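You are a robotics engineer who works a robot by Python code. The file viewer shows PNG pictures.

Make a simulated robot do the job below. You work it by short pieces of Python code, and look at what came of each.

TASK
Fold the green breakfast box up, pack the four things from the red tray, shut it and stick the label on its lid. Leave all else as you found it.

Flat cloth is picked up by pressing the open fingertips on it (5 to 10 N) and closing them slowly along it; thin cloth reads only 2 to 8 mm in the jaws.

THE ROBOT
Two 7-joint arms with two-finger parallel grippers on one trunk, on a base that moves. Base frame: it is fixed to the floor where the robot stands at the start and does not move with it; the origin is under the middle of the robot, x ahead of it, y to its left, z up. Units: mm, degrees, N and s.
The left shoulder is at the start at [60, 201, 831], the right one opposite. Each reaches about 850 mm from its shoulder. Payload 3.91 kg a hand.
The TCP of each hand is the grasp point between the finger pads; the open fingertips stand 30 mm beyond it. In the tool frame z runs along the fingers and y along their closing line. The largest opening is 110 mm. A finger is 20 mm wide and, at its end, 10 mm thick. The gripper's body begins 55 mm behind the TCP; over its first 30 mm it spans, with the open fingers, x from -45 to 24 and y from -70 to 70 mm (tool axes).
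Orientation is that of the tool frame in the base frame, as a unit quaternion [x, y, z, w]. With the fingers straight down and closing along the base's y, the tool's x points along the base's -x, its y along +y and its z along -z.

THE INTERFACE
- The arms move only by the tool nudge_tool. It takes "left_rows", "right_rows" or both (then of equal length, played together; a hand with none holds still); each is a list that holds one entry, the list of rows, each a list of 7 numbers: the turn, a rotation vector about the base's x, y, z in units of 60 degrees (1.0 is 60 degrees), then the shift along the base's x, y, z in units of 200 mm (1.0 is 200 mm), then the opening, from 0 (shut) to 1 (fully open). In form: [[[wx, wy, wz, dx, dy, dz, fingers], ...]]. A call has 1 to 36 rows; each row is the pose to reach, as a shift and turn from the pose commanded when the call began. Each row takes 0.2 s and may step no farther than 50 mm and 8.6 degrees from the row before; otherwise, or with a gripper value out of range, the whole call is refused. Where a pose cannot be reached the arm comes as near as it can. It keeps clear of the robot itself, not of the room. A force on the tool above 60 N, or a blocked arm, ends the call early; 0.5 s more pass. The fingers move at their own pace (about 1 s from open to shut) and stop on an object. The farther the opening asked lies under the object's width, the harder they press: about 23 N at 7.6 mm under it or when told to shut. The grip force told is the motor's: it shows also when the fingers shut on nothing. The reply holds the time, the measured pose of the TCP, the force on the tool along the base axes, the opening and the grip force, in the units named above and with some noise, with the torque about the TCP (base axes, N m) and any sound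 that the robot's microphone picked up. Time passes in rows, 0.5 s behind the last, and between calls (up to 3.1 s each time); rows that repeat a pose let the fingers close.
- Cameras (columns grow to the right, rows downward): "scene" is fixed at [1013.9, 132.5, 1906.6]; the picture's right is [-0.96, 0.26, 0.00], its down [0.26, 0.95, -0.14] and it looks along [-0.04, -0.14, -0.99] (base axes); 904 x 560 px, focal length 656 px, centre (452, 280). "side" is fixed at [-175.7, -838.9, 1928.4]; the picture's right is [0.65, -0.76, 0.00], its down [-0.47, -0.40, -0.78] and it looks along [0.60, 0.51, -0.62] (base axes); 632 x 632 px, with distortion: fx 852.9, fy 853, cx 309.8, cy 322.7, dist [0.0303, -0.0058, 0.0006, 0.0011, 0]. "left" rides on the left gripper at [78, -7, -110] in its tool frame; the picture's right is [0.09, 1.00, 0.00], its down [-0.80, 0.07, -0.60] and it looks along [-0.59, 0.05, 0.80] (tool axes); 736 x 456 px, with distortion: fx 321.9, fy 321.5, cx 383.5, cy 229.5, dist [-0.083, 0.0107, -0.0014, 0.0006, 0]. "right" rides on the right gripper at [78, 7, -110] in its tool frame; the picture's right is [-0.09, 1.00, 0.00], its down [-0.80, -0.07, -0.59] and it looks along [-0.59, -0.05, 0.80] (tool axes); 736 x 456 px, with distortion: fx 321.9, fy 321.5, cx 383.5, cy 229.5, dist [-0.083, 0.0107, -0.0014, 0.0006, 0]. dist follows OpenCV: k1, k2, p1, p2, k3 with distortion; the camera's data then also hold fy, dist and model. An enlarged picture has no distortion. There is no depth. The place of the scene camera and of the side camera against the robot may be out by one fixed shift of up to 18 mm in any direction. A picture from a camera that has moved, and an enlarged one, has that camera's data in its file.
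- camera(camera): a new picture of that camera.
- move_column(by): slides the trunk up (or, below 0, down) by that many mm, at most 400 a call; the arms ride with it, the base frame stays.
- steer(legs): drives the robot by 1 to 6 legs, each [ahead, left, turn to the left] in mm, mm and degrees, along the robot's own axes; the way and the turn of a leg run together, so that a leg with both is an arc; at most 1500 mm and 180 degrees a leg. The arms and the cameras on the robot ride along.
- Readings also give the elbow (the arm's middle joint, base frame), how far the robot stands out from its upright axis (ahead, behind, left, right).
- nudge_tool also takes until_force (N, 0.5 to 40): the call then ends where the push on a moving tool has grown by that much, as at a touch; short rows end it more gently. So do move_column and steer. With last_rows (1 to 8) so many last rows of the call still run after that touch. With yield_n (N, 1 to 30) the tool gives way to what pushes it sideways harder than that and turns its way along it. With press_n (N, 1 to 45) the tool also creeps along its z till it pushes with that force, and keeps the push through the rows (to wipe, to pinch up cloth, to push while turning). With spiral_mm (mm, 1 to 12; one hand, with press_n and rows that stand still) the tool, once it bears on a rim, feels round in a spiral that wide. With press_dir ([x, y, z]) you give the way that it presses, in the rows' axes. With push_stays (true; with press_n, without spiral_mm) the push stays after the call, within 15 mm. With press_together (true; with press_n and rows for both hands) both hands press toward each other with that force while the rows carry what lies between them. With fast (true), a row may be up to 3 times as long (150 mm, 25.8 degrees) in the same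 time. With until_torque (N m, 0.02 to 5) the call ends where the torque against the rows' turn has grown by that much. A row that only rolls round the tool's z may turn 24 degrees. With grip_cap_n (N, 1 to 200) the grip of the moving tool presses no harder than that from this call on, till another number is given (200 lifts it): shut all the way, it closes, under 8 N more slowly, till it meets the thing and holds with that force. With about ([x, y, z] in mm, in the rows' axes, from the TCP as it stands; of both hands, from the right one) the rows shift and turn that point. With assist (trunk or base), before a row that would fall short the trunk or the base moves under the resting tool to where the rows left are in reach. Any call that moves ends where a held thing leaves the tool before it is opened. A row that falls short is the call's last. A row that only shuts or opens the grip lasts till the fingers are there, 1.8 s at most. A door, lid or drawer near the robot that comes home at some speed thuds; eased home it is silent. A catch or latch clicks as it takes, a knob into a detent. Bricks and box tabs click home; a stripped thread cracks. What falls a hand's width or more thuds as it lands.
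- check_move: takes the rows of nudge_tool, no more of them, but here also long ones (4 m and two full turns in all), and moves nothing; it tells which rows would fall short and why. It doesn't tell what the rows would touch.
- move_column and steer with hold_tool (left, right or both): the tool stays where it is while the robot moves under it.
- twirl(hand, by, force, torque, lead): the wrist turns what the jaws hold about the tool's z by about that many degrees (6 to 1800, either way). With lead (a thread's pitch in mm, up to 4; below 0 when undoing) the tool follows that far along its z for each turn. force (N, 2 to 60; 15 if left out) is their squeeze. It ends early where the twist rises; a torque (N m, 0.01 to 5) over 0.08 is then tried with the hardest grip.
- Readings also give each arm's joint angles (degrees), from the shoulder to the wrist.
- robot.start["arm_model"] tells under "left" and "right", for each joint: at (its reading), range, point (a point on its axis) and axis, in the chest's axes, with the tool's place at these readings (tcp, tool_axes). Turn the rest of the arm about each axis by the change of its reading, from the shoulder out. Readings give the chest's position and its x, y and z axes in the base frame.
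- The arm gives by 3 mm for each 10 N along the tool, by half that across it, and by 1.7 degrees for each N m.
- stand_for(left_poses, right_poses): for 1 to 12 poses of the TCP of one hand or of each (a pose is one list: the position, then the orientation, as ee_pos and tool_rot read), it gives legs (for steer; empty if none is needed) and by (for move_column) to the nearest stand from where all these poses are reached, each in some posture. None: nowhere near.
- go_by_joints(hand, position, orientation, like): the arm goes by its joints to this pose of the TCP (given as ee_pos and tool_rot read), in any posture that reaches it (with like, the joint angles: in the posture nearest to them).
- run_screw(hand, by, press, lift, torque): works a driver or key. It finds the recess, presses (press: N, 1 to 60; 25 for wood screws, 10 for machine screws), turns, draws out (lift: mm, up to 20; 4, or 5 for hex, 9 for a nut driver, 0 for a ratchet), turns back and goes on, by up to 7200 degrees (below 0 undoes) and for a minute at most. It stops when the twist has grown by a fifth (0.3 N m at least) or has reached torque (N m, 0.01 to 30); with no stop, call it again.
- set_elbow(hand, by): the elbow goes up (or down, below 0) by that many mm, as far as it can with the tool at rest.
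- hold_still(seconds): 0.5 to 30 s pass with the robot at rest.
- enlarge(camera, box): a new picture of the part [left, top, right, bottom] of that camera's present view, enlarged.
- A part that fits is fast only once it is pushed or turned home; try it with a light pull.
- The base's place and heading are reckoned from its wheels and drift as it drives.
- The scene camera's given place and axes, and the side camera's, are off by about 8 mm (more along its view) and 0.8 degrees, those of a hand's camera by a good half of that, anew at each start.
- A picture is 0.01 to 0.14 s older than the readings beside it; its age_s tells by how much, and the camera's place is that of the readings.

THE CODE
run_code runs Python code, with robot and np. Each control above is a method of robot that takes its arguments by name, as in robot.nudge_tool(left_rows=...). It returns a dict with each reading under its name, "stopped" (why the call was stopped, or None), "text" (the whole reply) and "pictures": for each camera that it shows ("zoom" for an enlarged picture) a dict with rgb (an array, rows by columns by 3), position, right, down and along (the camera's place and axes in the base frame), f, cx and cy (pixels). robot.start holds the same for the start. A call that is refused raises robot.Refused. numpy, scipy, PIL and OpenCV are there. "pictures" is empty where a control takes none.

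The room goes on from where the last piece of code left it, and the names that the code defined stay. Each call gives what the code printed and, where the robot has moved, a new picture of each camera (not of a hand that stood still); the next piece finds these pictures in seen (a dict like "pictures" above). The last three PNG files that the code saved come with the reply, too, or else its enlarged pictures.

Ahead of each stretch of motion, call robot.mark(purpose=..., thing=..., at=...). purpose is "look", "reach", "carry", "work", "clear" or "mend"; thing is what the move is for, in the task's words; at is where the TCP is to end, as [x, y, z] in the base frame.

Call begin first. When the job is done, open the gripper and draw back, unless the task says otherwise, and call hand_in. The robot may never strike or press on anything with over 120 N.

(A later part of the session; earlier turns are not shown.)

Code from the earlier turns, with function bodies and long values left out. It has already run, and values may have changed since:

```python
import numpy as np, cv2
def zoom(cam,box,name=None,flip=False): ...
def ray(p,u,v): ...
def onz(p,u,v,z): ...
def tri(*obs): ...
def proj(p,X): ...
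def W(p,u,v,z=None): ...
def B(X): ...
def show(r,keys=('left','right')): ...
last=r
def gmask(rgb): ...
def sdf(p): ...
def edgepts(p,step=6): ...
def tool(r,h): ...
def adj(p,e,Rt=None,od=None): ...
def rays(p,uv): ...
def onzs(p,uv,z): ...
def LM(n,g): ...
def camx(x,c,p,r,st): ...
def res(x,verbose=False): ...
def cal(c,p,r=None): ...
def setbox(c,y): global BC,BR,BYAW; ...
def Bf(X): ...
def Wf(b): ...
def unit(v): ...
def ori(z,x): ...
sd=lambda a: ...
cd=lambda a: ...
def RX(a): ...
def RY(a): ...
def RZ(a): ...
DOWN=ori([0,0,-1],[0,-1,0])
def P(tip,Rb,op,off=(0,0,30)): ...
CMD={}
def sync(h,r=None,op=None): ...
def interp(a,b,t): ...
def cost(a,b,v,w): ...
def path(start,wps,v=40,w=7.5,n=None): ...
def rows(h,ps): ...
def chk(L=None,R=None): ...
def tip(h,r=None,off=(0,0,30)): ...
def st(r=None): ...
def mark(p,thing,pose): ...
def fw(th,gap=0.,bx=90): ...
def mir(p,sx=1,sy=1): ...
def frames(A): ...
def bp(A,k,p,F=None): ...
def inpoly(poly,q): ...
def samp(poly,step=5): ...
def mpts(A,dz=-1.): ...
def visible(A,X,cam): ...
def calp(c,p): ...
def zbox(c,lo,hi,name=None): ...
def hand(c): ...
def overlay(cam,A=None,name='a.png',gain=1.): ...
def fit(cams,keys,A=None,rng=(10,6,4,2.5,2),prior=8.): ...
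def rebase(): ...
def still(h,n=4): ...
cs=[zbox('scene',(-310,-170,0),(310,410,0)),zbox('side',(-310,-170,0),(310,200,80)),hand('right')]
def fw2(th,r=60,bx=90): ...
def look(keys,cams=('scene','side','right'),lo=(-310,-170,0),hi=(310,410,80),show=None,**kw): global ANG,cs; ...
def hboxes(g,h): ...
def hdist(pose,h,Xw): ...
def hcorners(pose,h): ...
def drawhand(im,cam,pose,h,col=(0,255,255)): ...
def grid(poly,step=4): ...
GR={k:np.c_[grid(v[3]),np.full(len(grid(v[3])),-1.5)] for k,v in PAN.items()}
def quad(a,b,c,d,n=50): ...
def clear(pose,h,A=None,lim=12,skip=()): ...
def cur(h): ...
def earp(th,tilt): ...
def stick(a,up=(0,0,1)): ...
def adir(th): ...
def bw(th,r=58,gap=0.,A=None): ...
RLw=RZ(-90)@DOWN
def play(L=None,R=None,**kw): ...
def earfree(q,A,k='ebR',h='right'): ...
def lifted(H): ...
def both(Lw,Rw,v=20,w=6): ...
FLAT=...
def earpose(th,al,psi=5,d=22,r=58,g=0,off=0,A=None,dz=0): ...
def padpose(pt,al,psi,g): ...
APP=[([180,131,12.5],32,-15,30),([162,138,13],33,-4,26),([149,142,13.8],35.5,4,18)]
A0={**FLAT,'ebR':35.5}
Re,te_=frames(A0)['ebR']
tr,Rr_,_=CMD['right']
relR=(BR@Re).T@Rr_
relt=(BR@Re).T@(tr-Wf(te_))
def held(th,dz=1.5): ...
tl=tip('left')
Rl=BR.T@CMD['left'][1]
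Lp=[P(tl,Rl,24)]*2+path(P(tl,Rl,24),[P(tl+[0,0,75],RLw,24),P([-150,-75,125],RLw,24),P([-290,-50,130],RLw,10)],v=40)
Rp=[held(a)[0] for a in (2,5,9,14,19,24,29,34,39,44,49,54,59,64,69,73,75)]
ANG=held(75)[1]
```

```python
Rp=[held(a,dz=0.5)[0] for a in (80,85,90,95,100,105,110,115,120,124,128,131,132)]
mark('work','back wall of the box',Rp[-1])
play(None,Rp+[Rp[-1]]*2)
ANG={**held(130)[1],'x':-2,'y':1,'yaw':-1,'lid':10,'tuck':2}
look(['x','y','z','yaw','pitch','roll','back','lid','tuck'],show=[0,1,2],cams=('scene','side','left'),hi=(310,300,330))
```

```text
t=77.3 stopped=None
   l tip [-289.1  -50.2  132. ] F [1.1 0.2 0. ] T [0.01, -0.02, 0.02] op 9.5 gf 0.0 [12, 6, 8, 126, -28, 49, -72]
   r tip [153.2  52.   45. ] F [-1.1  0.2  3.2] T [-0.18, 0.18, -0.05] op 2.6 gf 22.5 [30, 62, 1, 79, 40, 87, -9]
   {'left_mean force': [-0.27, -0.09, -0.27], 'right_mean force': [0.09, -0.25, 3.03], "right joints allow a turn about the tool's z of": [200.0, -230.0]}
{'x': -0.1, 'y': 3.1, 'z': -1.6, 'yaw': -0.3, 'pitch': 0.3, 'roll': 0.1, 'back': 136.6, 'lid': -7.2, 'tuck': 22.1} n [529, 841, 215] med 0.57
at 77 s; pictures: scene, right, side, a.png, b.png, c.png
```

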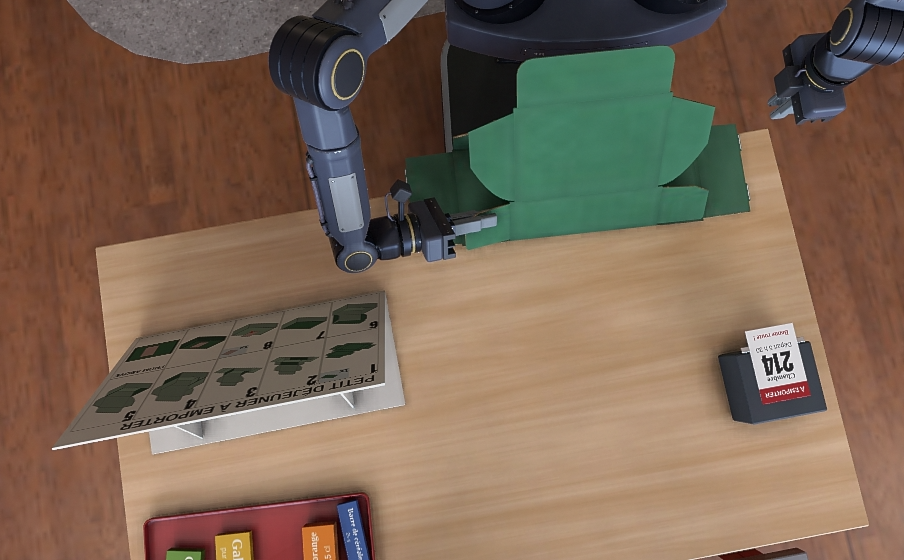

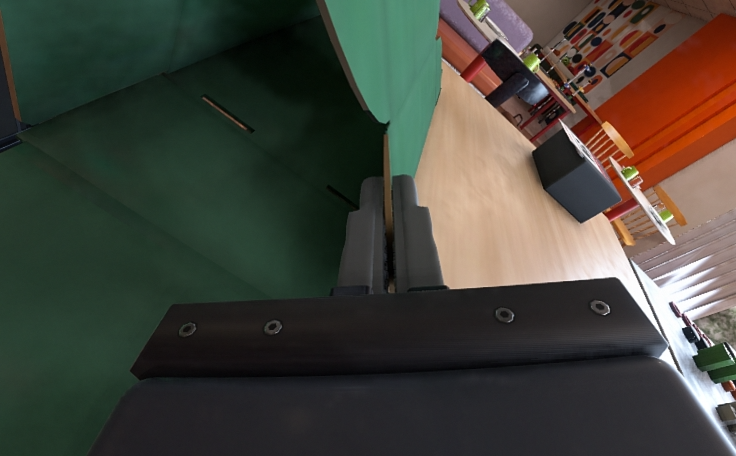

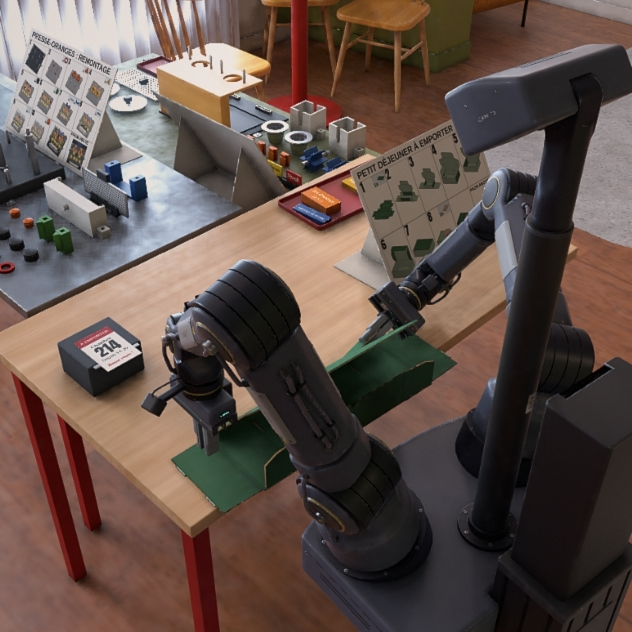

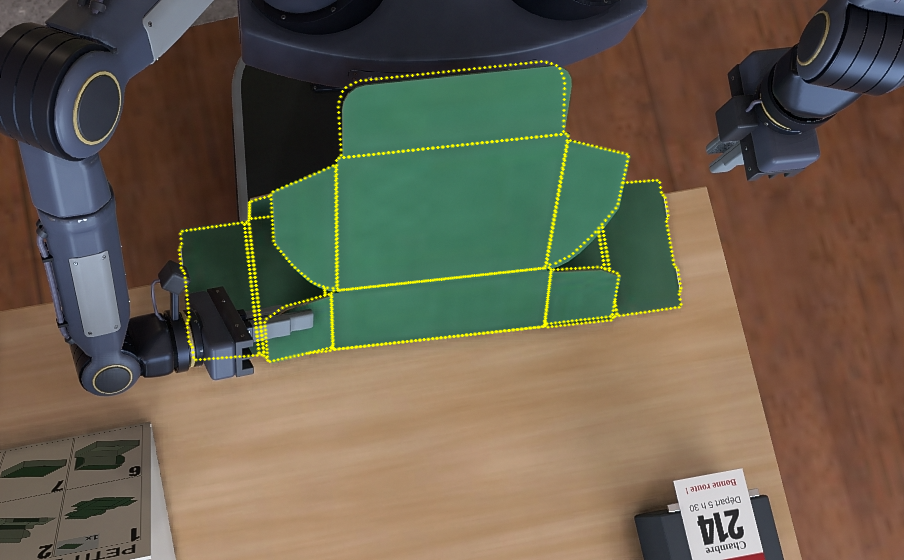

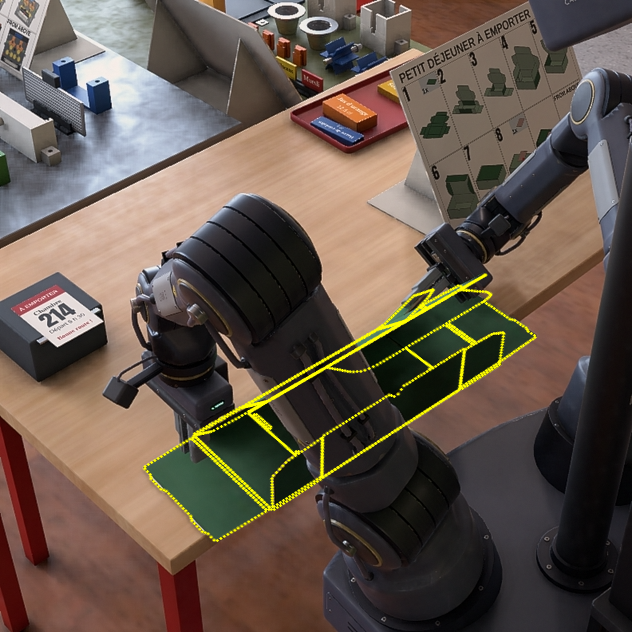

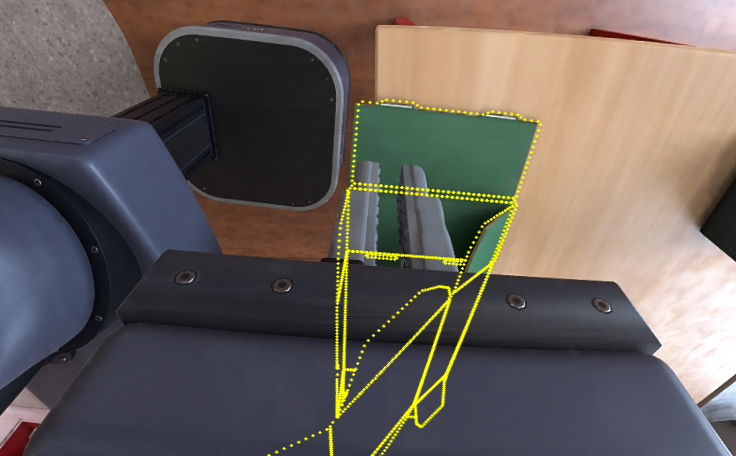

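```python
ANG={**held(130)[1],'x':0,'y':2,'yaw':-.3,'lid':2,'tuck':0}
ANG=fit(cs+[hand('right')],['x','y','yaw','back','lid'],rng=(4,3,2,2)); overlay(cs[2],name='a.png')
def held2(th,al,dz=0.5):
    A={**FLAT,'back':th,'ebR':al}; Re,te_=frames(A)['ebR']
    return (Wf(te_+[0,0,dz])+BR@Re@relt,BR@Re@relR,0.),A
Rp=[held(a,dz=0.5)[0] for a in (127,120,113,106,99,93,88)]
play(None,Rp+[Rp[-1]]*2)
ANG={**held(88)[1],'x':0,'y':2,'yaw':-.3,'lid':0,'tuck':0}
look(['x','y','yaw','back','lid'],show=[],cams=('scene','side','left','right'),hi=(310,300,330),rng=(5,3,2,2)); overlay(cs[0],name='b.png');overlay(cs[3],name='c.png');
```

```text
{'x': 0.0, 'y': 2.1, 'yaw': -0.4, 'back': 129.6, 'lid': 2.4} n [605, 858, 230, 431] med 0.71
t=79.2 stopped=None
   l tip [-289.1  -50.2  132. ] F [ 0.1 -0.4 -1. ] T [0.01, 0.0, 0.02] op 9.5 gf 0.0 [12, 6, 8, 126, -28, 49, -72]
   r tip [153.2  84.5  56. ] F [ 0.2 -0.4  3.2] T [-0.06, 0.25, 0.09] op 2.6 gf 22.9 [30, 64, -3, 81, 55, 88, 30]
   {'left_mean force': [-0.11, -0.14, 0.56], 'right_mean force': [-0.57, -0.21, 2.71], "right joints allow a turn about the tool's z of": [150.0, -270.0]}
{'x': -0.1, 'y': 1.3, 'yaw': -0.0, 'back': 87.9, 'lid': 2.1} n [1009, 852, 200, 793] med 0.67
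at 79 s; pictures: scene, right, side, a.png, b.png, c.png
```

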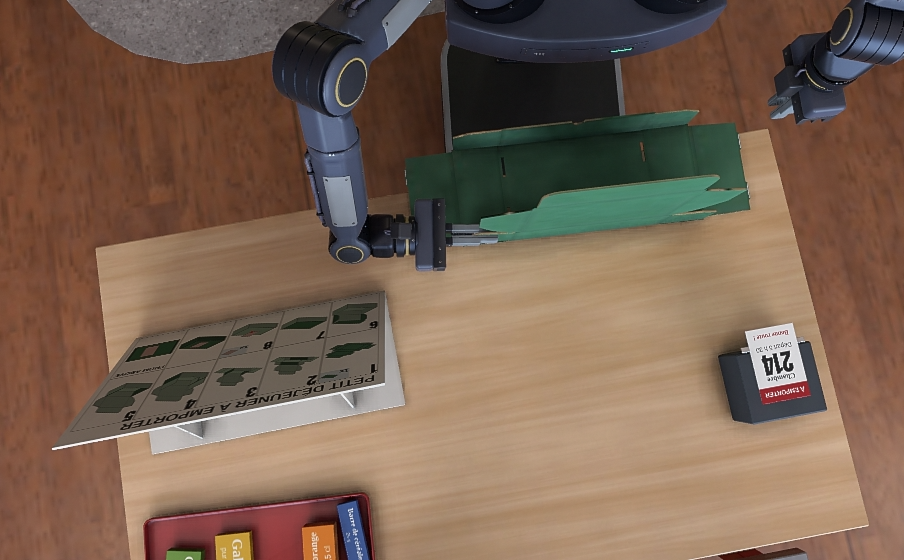

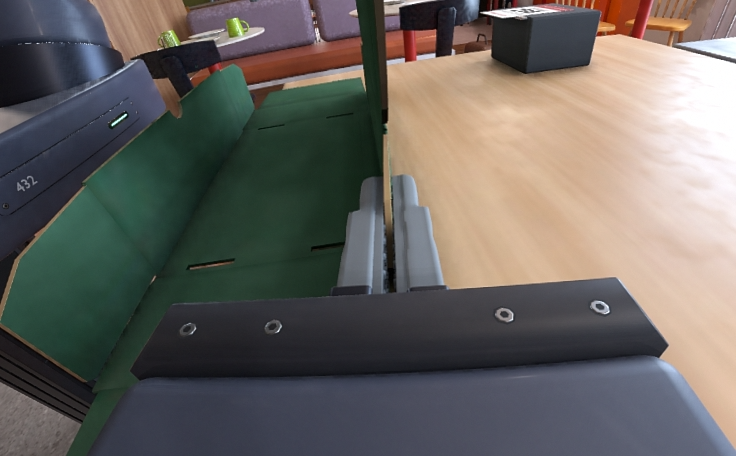

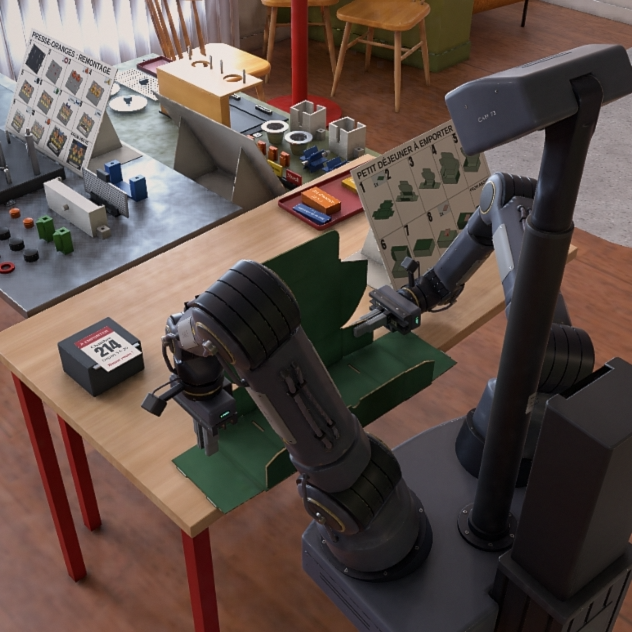

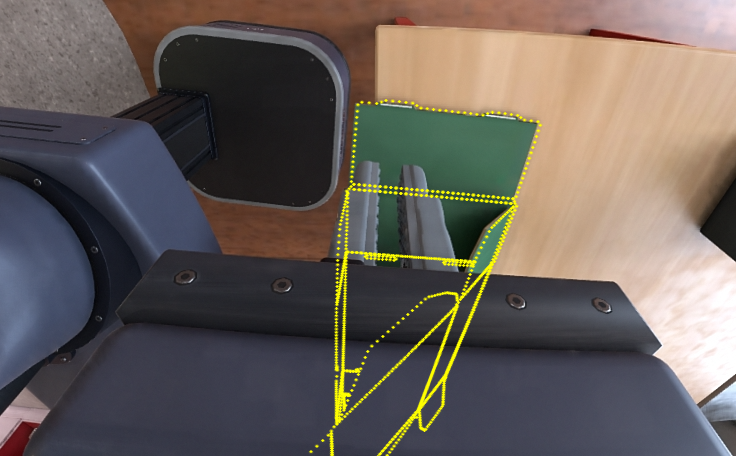

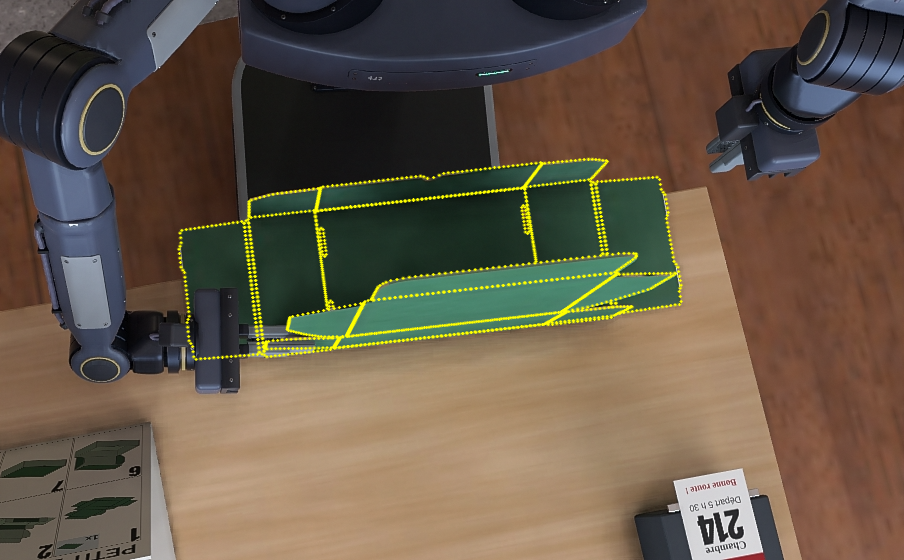

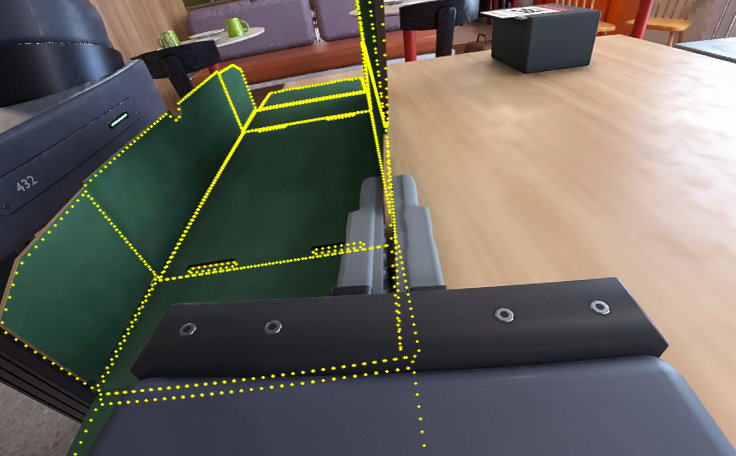

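```python
rebase()
Lp=path(CMD['left'],[P([-170,-20,115],RZ(-50)@DOWN,40),P([-70,0,75],RZ(-8)@DOWN,80),P([-50,5,8],DOWN,80)],v=35)
print([clear(q,'left',lim=12) for q in Lp])
t,Rm,_=CMD['right']; Rp=[(t+[0,0,1.],Rm,26.)]
mark('reach','green breakfast box floor',Lp[-1]); chk(Lp,Rp)
play(Lp,Rp)
look(['x','y','yaw','back','lid','ebR','front'],show=[],cams=('scene','side','left','right'),hi=(310,300,330),rng=(8,5,3,2,2)); overlay(cs[0],name='b.png');overlay(cs[3],name='c.png');
```

```text
[[], [], [], [], [], [], [], [], [], [], [], [], ['floor/tip+ 8', 'table/tip+ 11']]
every row is in reach
t=83.0 stopped=None
   l tip [-51.1   5.5   7.1] F [ 0.3  0.2 -0.2] T [-0.01, -0.0, -0.01] op 79.7 gf 0.0 [-28, 50, -4, 109, -28, 34, 53]
   r tip [153.8  83.7  54. ] F [-0.9  0.1  0. ] T [0.01, 0.0, 0.03] op 25.7 gf 0.1 [30, 63, -3, 81, 55, 87, 30]
   {"left joints allow a turn about the tool's z of": [250.0, -190.0], "right joints allow a turn about the tool's z of": [150.0, -270.0]}
{'x': -0.3, 'y': -0.3, 'yaw': -0.1, 'back': 87.8, 'lid': 0.7, 'ebR': 3.2, 'front': 87.5} n [918, 1006, 248, 761] med 0.65
at 83 s; pictures: scene, right, left, side, b.png, c.png
```

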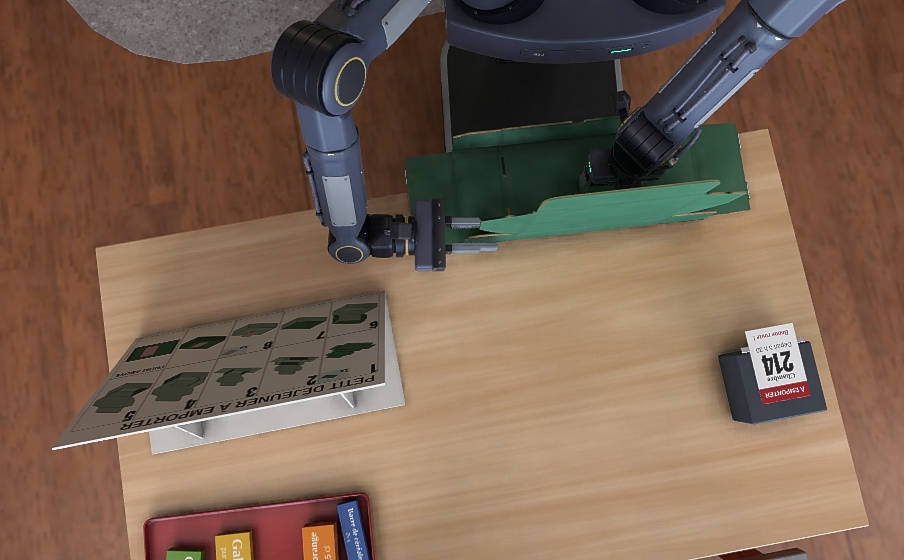

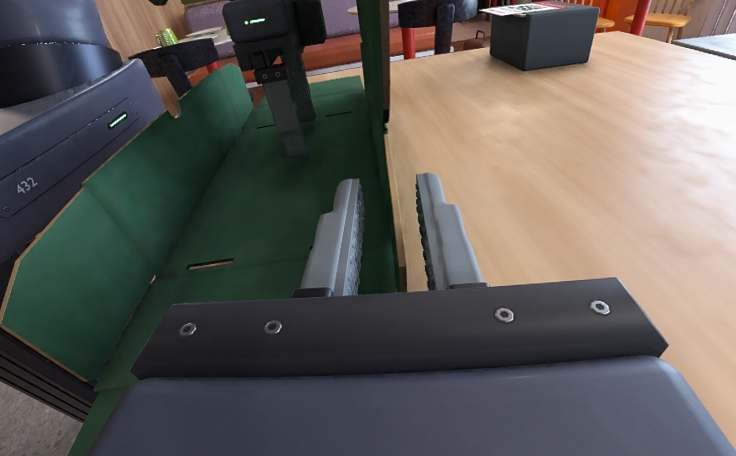

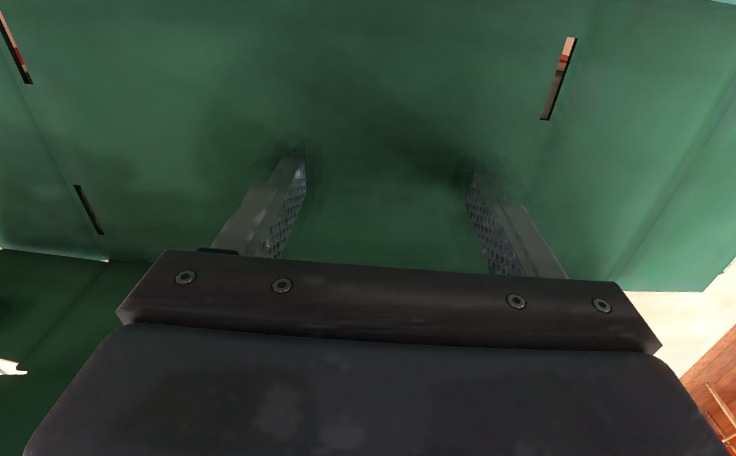

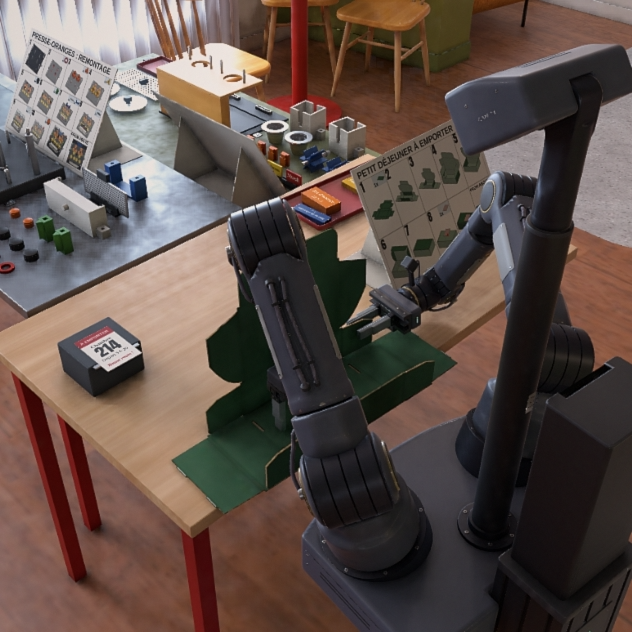

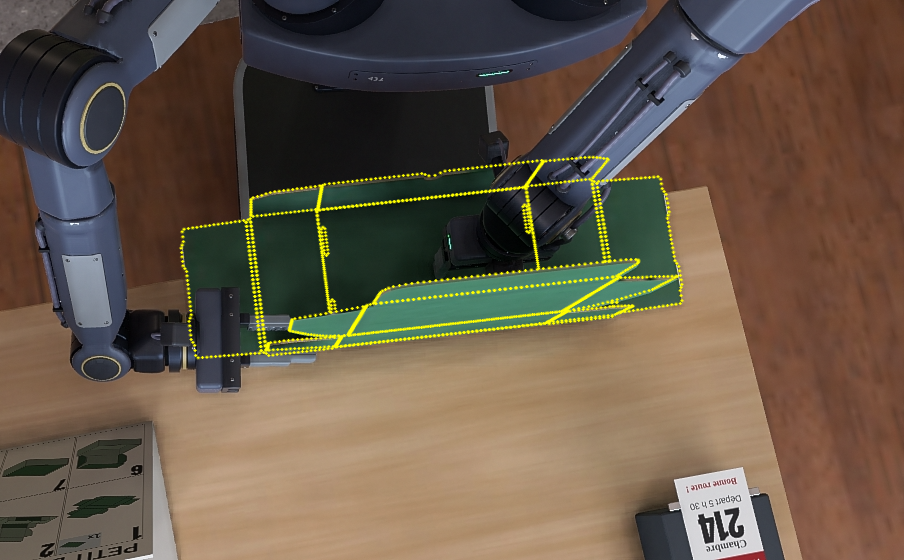

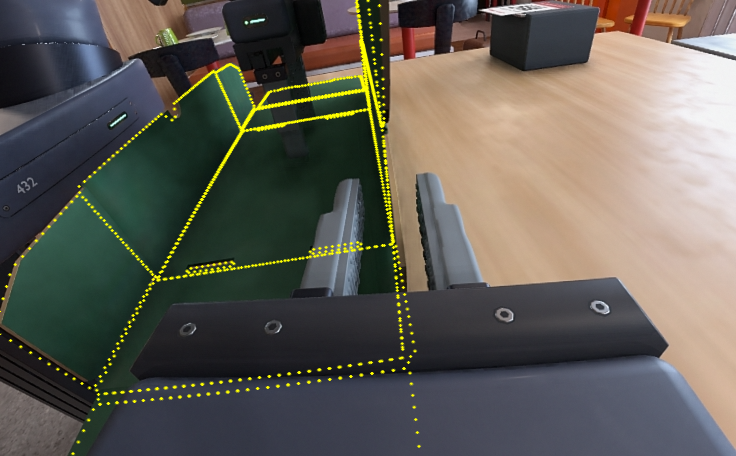

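```python
rebase(); ANG.update(back=87.7,lid=.5,front=88.5,ebR=2)
def touchoff(mk,h,X,lo=0,hi=45,gap=0.):
    for o in np.arange(hi,lo,-.5):
        q=mk(o)
        if min(v.min() for k,v in hdist(q,h,X).items() if k[:3] in('tip','fin'))<1.5+gap: return q
    return q
def earq(s,e,al,a,xdir,r=58,z=42,gap=0.):
    k='e'+('b' if e>0 else 'f')+('R' if s>0 else 'L'); h='right' if s>0 else 'left'
    A={**ANG,k:al}; R_,t=frames(A)[k]; X=Wf(bp(A,k,GR[k]))
    base=R_@np.array([s*(125.5+r),e*(84+z),-1.5])+t; n=-R_[:,2]
    return touchoff(lambda o:P(base+o*n,ori(-unit(a),xdir),0),h,X,gap=gap),A,k
def lerp(x,T,V): V=np.array(V,float); return np.array([np.interp(x,T,V[:,i]) for i in range(V.shape[1])])
def backear(s,al,gap=0.):
    a=lerp(al,[0,45,90,140],[(.62,-.02,.78),(.5,-.12,.85),(.3,-.2,.93),(.15,-.25,.95)])*[s,1,1]
    return earq(s,1,al,a,[0,-1,0],r=np.interp(al,[0,60],[62,56]),gap=gap)
def frontear(s,al,gap=0.):
    a=lerp(al,[0,90,140],[(.12,-.1,.98),(.15,-.05,.98),(.1,0,1)])*[s,1,1]
    return earq(s,-1,al,a,[s*.7,-.7,0],r=56,gap=gap)
for al in(0,20,45,70,90,110,135):
    q,A,k=backear(1,al); print(al,Bf(q[0]+q[1]@[0,0,30]),clear(q,'right',A,lim=15))
for al in(0,20,45,70,90,110,135):
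    q,A,k=frontear(1,al); A['ebR']=90; print(al,Bf(q[0]+q[1]@[0,0,30]),clear(q,'right',A,lim=15))
Rb=BR.T@CMD['right'][1]
w1=P([216,84,57],Rb,26); w2=P([222,104,52],ori(-unit([.8,-.08,.6]),[-.5,-.6,.6]),4); w3=backear(1,0,gap=6)[0]
Rp=path(CMD['right'],[w1,w2,w3],v=25); print([clear(q,'right',lim=10) for q in Rp])
chk(None,[w1,w2,w3]+[backear(1,a)[0] for a in(45,90,135)]+[P([160,0,100],RZ(30)@DOWN,0),frontear(1,0,gap=10)[0],frontear(1,90)[0],frontear(1,135)[0]])
```

```text
0 [187.5 100.2  39.9] ['ebR/fin+ -0', 'dfR/rail 10']
20 [186.5  77.9  40.8] ['ebR/tip+ -0', 'dfR/rail 3']
45 [176.1  55.   41.7] ['ebR/tip+ -0']
70 [156.4  37.4  42.4] ['ebR/tip+ -0']
90 [137.   29.7  42.7] ['ebR/tip+ -0']
110 [118.1  28.8  42.7] ['ebR/tip+ -0']
135 [96.2 35.9 42.5] ['ebR/tip+ -0']
0 [ 181.5 -103.1   40. ] ['efR/fin- -0']
20 [183.3 -80.   40.6] ['efR/fin- -0']
45 [172.9 -53.3  41.3] ['efR/tip- -0']
70 [158.3 -37.5  41.7] ['efR/fin+ -0']
90 [141.  -29.1  42. ] ['efR/fin+ -0']
110 [121.9 -26.9  42. ] ['efR/fin+ -0']
135 [ 95.8 -35.6  41.8] ['efR/fin+ -0']
[['ebR/fin+ 10'], [], [], [], ['ebR/tip- 10'], ['ebR/tip- 9'], ['ebR/tip- 9'], [], [], [], [], ['ebR/tip- 8'], ['ebR/tip- 7'], ['ebR/tip- 7'], ['ebR/tip- 8'], ['ebR/fin- 9'], ['ebR/fin+ 8', 'dfR/rail 10']]
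every row is in reach
at 83 s; pictures: scene, side
```

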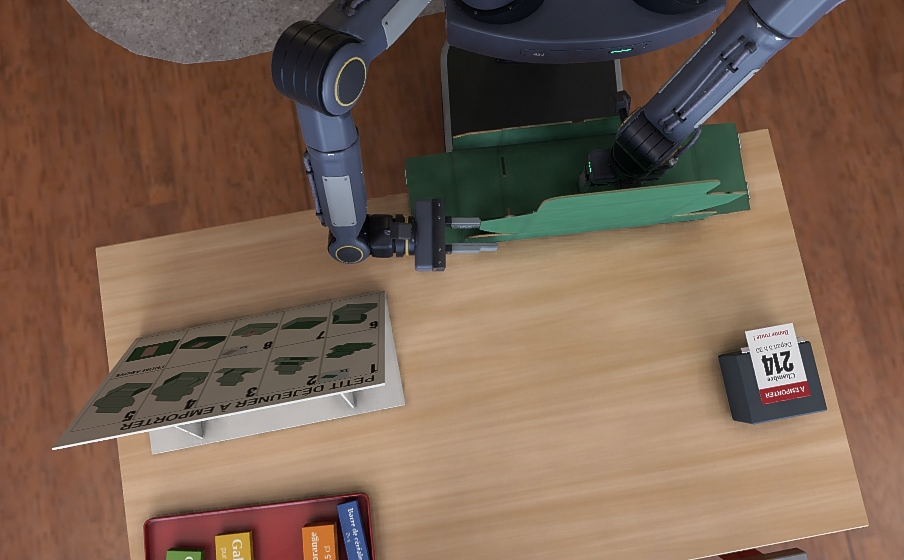

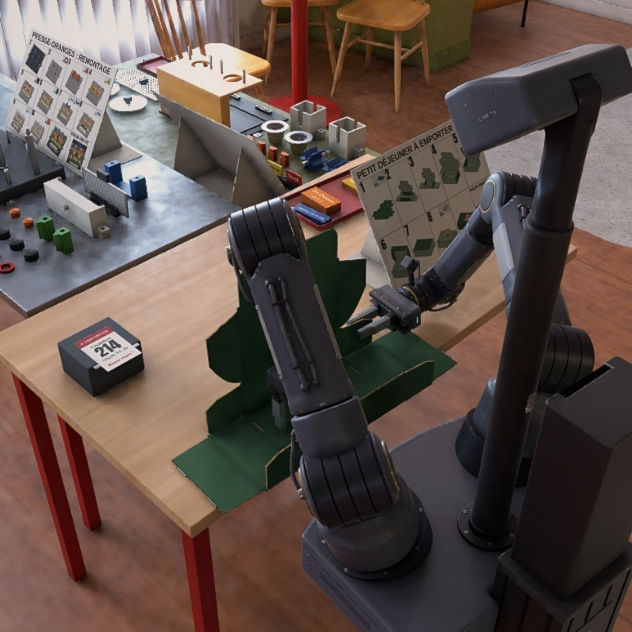

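```python
def backear(s,al,gap=0.):
    a=lerp(al,[0,28,60,90,140],[(.63,-.02,.77),(.62,-.08,.78),(.42,-.16,.89),(.3,-.2,.93),(.15,-.25,.95)])*[s,1,1]
    return earq(s,1,al,a,[0,-1,0],r=np.interp(al,[0,60],[62,56]),gap=gap)
mark('work','green breakfast box floor',P([-50,5,0],DOWN,80))
play([P([-50,5,2],DOWN,80)]*4,None,press_n=25,push_stays=True)
mark('reach','back right ear of the box',w3)
Rp=path(CMD['right'],[w1,w2,w3],v=30)
play(None,Rp,quiet=True)
Rp=path(CMD['right'],[backear(1,a)[0] for a in list(range(0,131,10))+[133]],v=10,w=5)
mark('work','back right ear of the box',Rp[-1])
play(None,Rp+[Rp[-1]]*2)
ANG['ebR']=131
look(['x','y','yaw','back','ebR'],show=[0,2],cams=('scene','side','right'),hi=(310,150,100),rng=(6,4,3,2))
```

```text
t=84.0 stopped=None
   l tip [-49.8   6.4   0.9] F [-1.6 -3.4 25.2] T [-0.08, 0.01, -0.01] op 78.9 gf 0.0 [-28, 51, -4, 109, -29, 32, 54]
   r tip [153.9  83.7  53.6] F [ 0.5 -0.3 -0.2] T [0.0, 0.0, -0.02] op 25.7 gf 0.0 [30, 64, -3, 81, 55, 87, 30]
   {'left_mean force': [-2.76, -2.05, 25.27], 'left_still pressing with': 25, 'right_mean force': [0.38, 0.11, 0.0], "left joints allow a turn about the tool's z of": [260.0, -190.0]}
   {'left_still pressing with': 25, "right joints allow a turn about the tool's z of": [230.0, -190.0]}
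t=91.7 stopped=None
   l tip [-49.8   6.5   0.9] F [-0.8 -3.6 23.7] T [-0.15, 0.05, -0.03] op 78.9 gf 0.2 [-28, 51, -4, 109, -29, 32, 54]
   r tip [95.2 35.2 41.4] F [ 2.  -0.3  0.3] T [0.04, -0.01, -0.04] op 0.0 gf 18.0 [-28, 37, -25, 121, 15, 13, -8]
   {'left_mean force': [-1.67, -2.86, 24.09], 'left_still pressing with': 25, 'right_mean force': [1.51, -0.27, 0.78], "right joints allow a turn about the tool's z of": [230.0, -240.0]}
{'x': 0.3, 'y': 0.3, 'yaw': -0.2, 'back': 90.5, 'ebR': 131.2} n [826, 909, 381] med 0.57
at 92 s; pictures: scene, right, left, side, a.png, b.png
```

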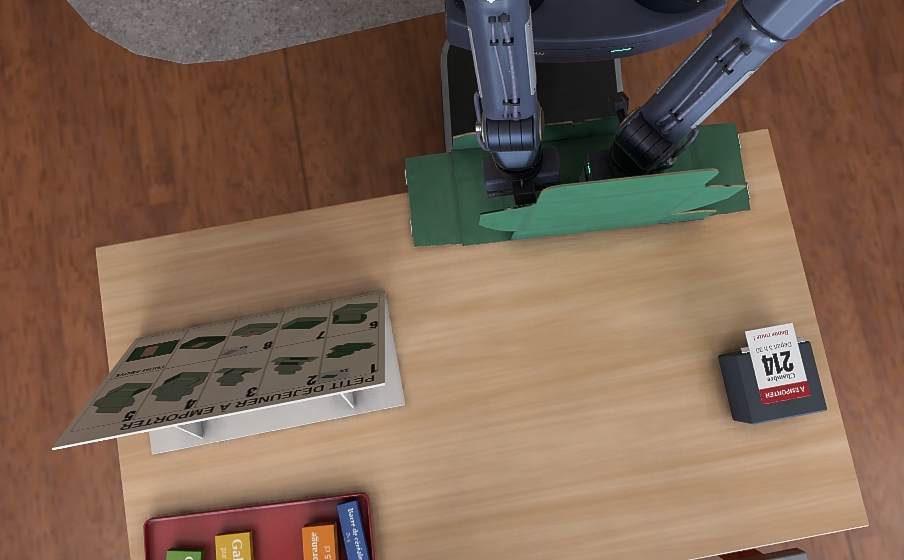

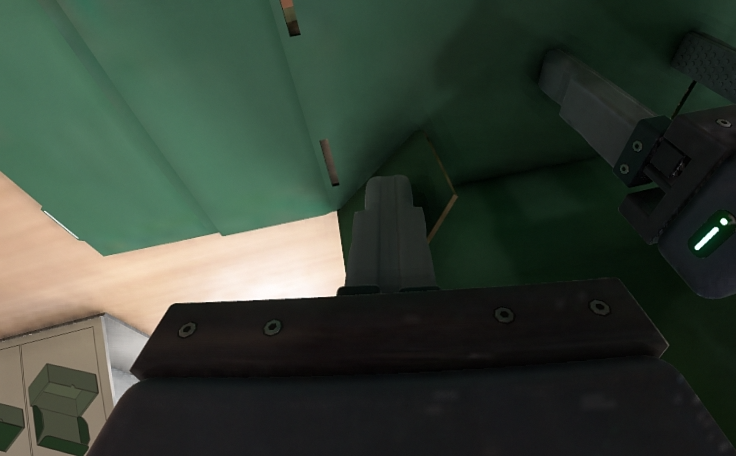

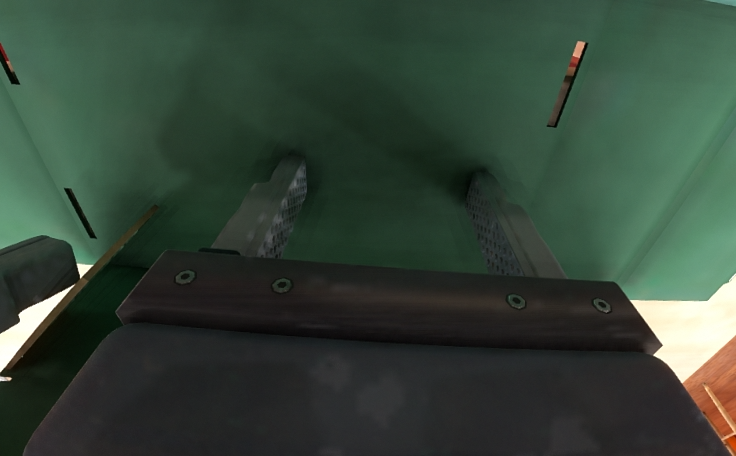

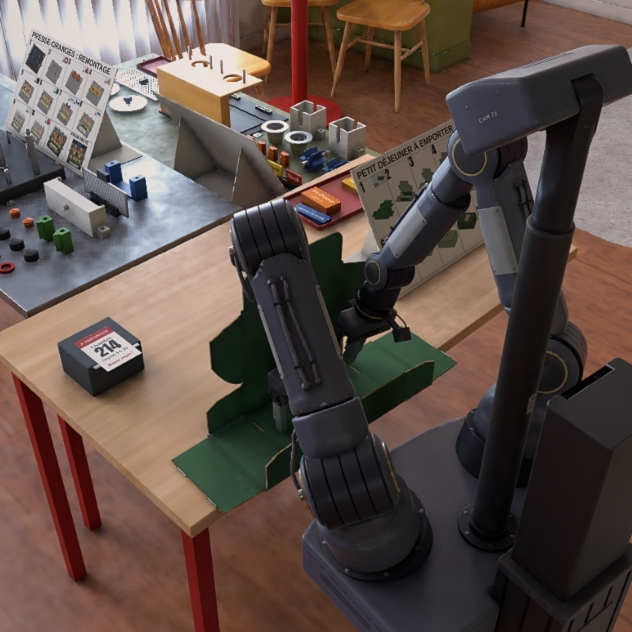

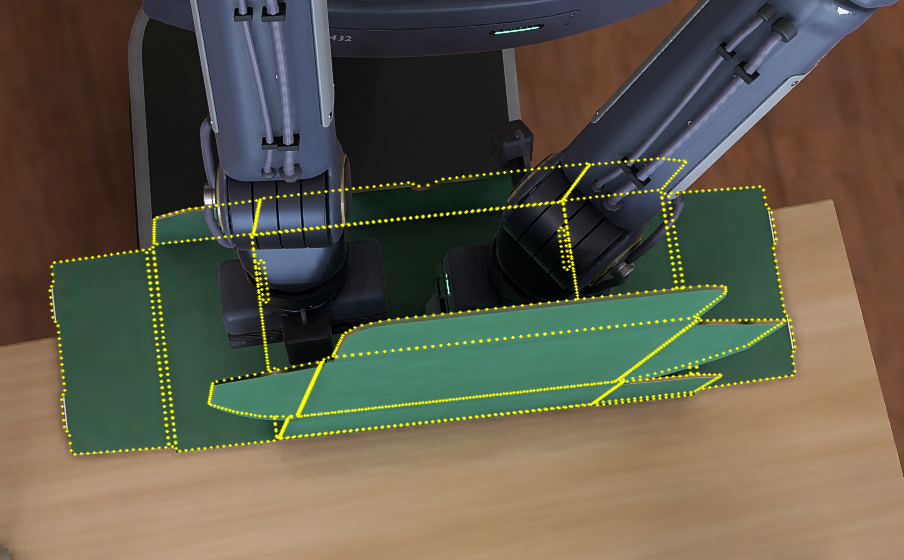

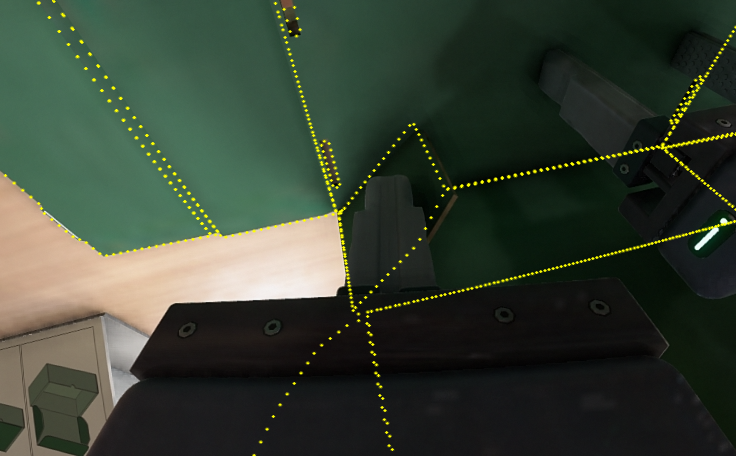

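```python
ANG['back']=88
wq=frontear(1,0,gap=7)[0]; print(tip('right'),Bf(wq[0]+wq[1]@[0,0,30]))
wp=[backear(1,a)[0] for a in(120,105,90,78)]+[P([165,10,70],ori(-unit([.25,-.15,.95]),[.25,-1,0]),0),P([178,-50,92],ori(-unit([.17,-.12,.97]),[.5,-.9,0]),0),P([182,-108,88],BR.T@wq[1],0),wq]
Rp=path(CMD['right'],wp,v=22); ANG['ebR']=90
print([clear(q,'right',lim=8) for q in Rp[4:]]); chk(None,Rp)
mark('reach','front right ear of the box',wq)
play(None,Rp)
look(['x','y','yaw','back','ebR','front'],show=[2],cams=('scene','side','right','left'),hi=(310,150,100),rng=(8,6,4,3,2)); overlay(cs[3],name='b.png',gain=1.6);
```

```text
[95.2 35.2 41.4] [ 181.5 -110.8   39.8]
[[], [], [], [], [], [], [], [], ['efR/fin- 7']]
every row is in reach
t=95.5 stopped=None
   l tip [-49.7   6.6   0.9] F [-1.7 -2.8 26. ] T [-0.12, 0.05, -0.04] op 78.9 gf 0.2 [-28, 51, -4, 109, -29, 32, 54]
   r tip [ 182.2 -108.9   41.2] F [ 0.2  0.2 -0.4] T [-0.01, -0.03, -0.01] op 0.0 gf 18.2 [-10, 19, -20, 142, -21, 14, -37]
   {'left_still pressing with': 25, "right joints allow a turn about the tool's z of": [300.0, -170.0]}
{'x': 0.2, 'y': 0.7, 'yaw': -0.1, 'back': 88.4, 'ebR': 93.6, 'front': 90.6} n [891, 779, 272, 256] med 0.55
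at 96 s; pictures: scene, right, side, a.png, b.png
```

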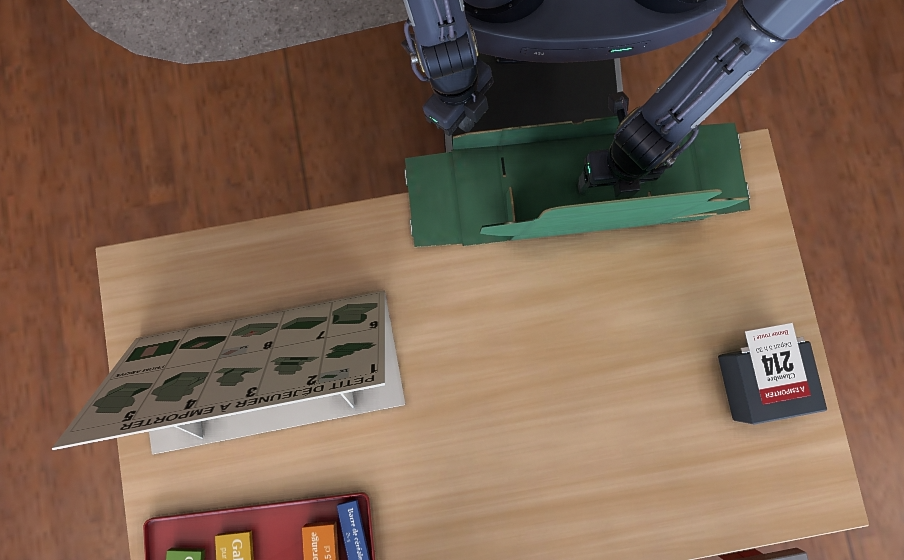

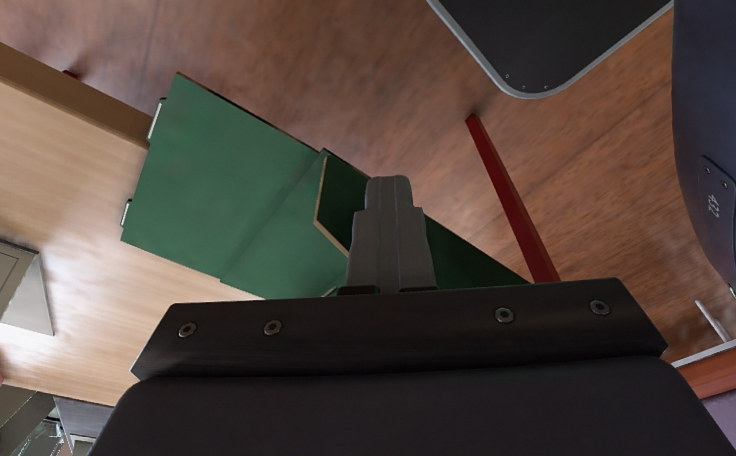

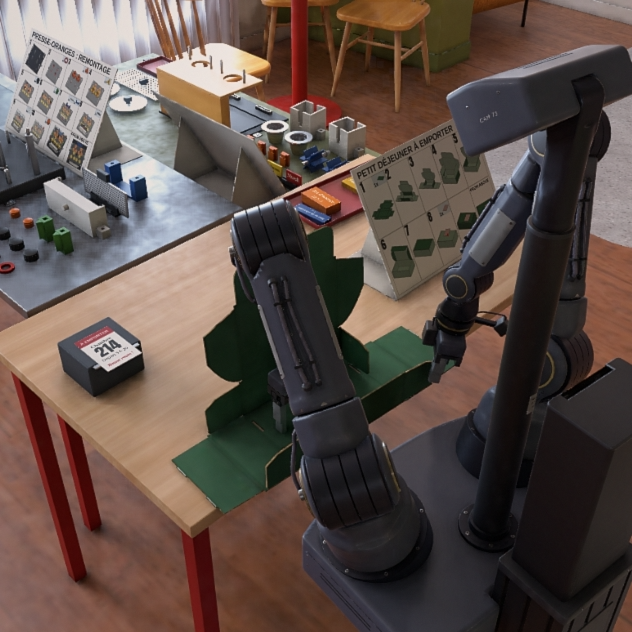

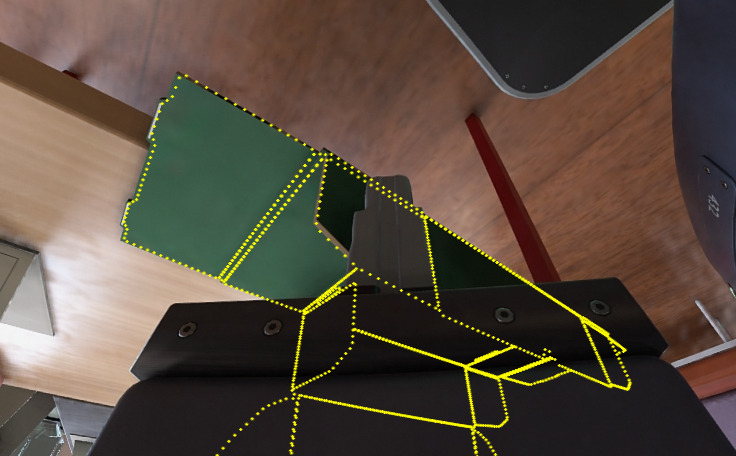

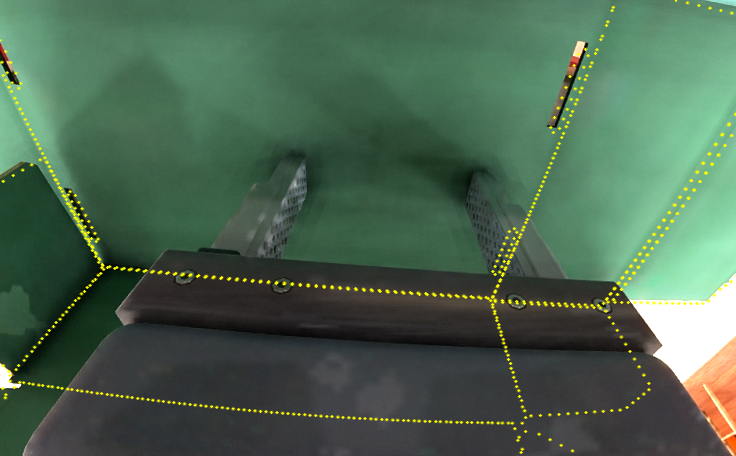

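```python
ANG.update(back=85,front=89.5)
ANG=fit(cs,['back','lid','ebR','front'],rng=(8,5,3,2)); overlay(cs[0],name='c.png')
Rp=path(CMD['right'],[frontear(1,a)[0] for a in list(range(0,121,10))+[127]],v=11,w=5)
mark('work','front right ear of the box',Rp[-1])
play(None,Rp+[Rp[-1]]*2)
ANG['efR']=127
look(['x','y','yaw','efR','front'],show=[],cams=('scene','side','right','left'),hi=(310,150,100),rng=(8,6,4,3,2)); overlay(cs[3],name='b.png',gain=1.6);overlay(cs[2],name='a.png',gain=1.6);
```

```text
{'back': 79.1, 'lid': 9.5, 'ebR': 98.5, 'front': 90.6} n [968, 851, 266, 248] med 0.45
t=98.6 stopped=None
   l tip [-49.4   7.5   1.5] F [-1.9 -0.7 25.5] T [-0.11, 0.08, 0.31] op 79.2 gf 0.1 [-28, 51, -5, 109, -28, 32, 55]
   r tip [105.  -30.9  38.9] F [1.9 0.3 3.9] T [-0.04, 0.06, -0.03] op 0.0 gf 17.5 [-20, 33, -13, 123, -14, 26, -26]
   {'left_mean force': [-1.9, -0.85, 26.01], 'left_still pressing with': 25, 'right_mean force': [2.43, -0.03, 3.28], "right joints allow a turn about the tool's z of": [270.0, -190.0]}
{'x': 0.2, 'y': 1.8, 'yaw': 0.7, 'efR': 129.6, 'front': 85.9} n [828, 849, 482, 238] med 0.55
at 99 s; pictures: scene, right, side, c.png, b.png, a.png
```

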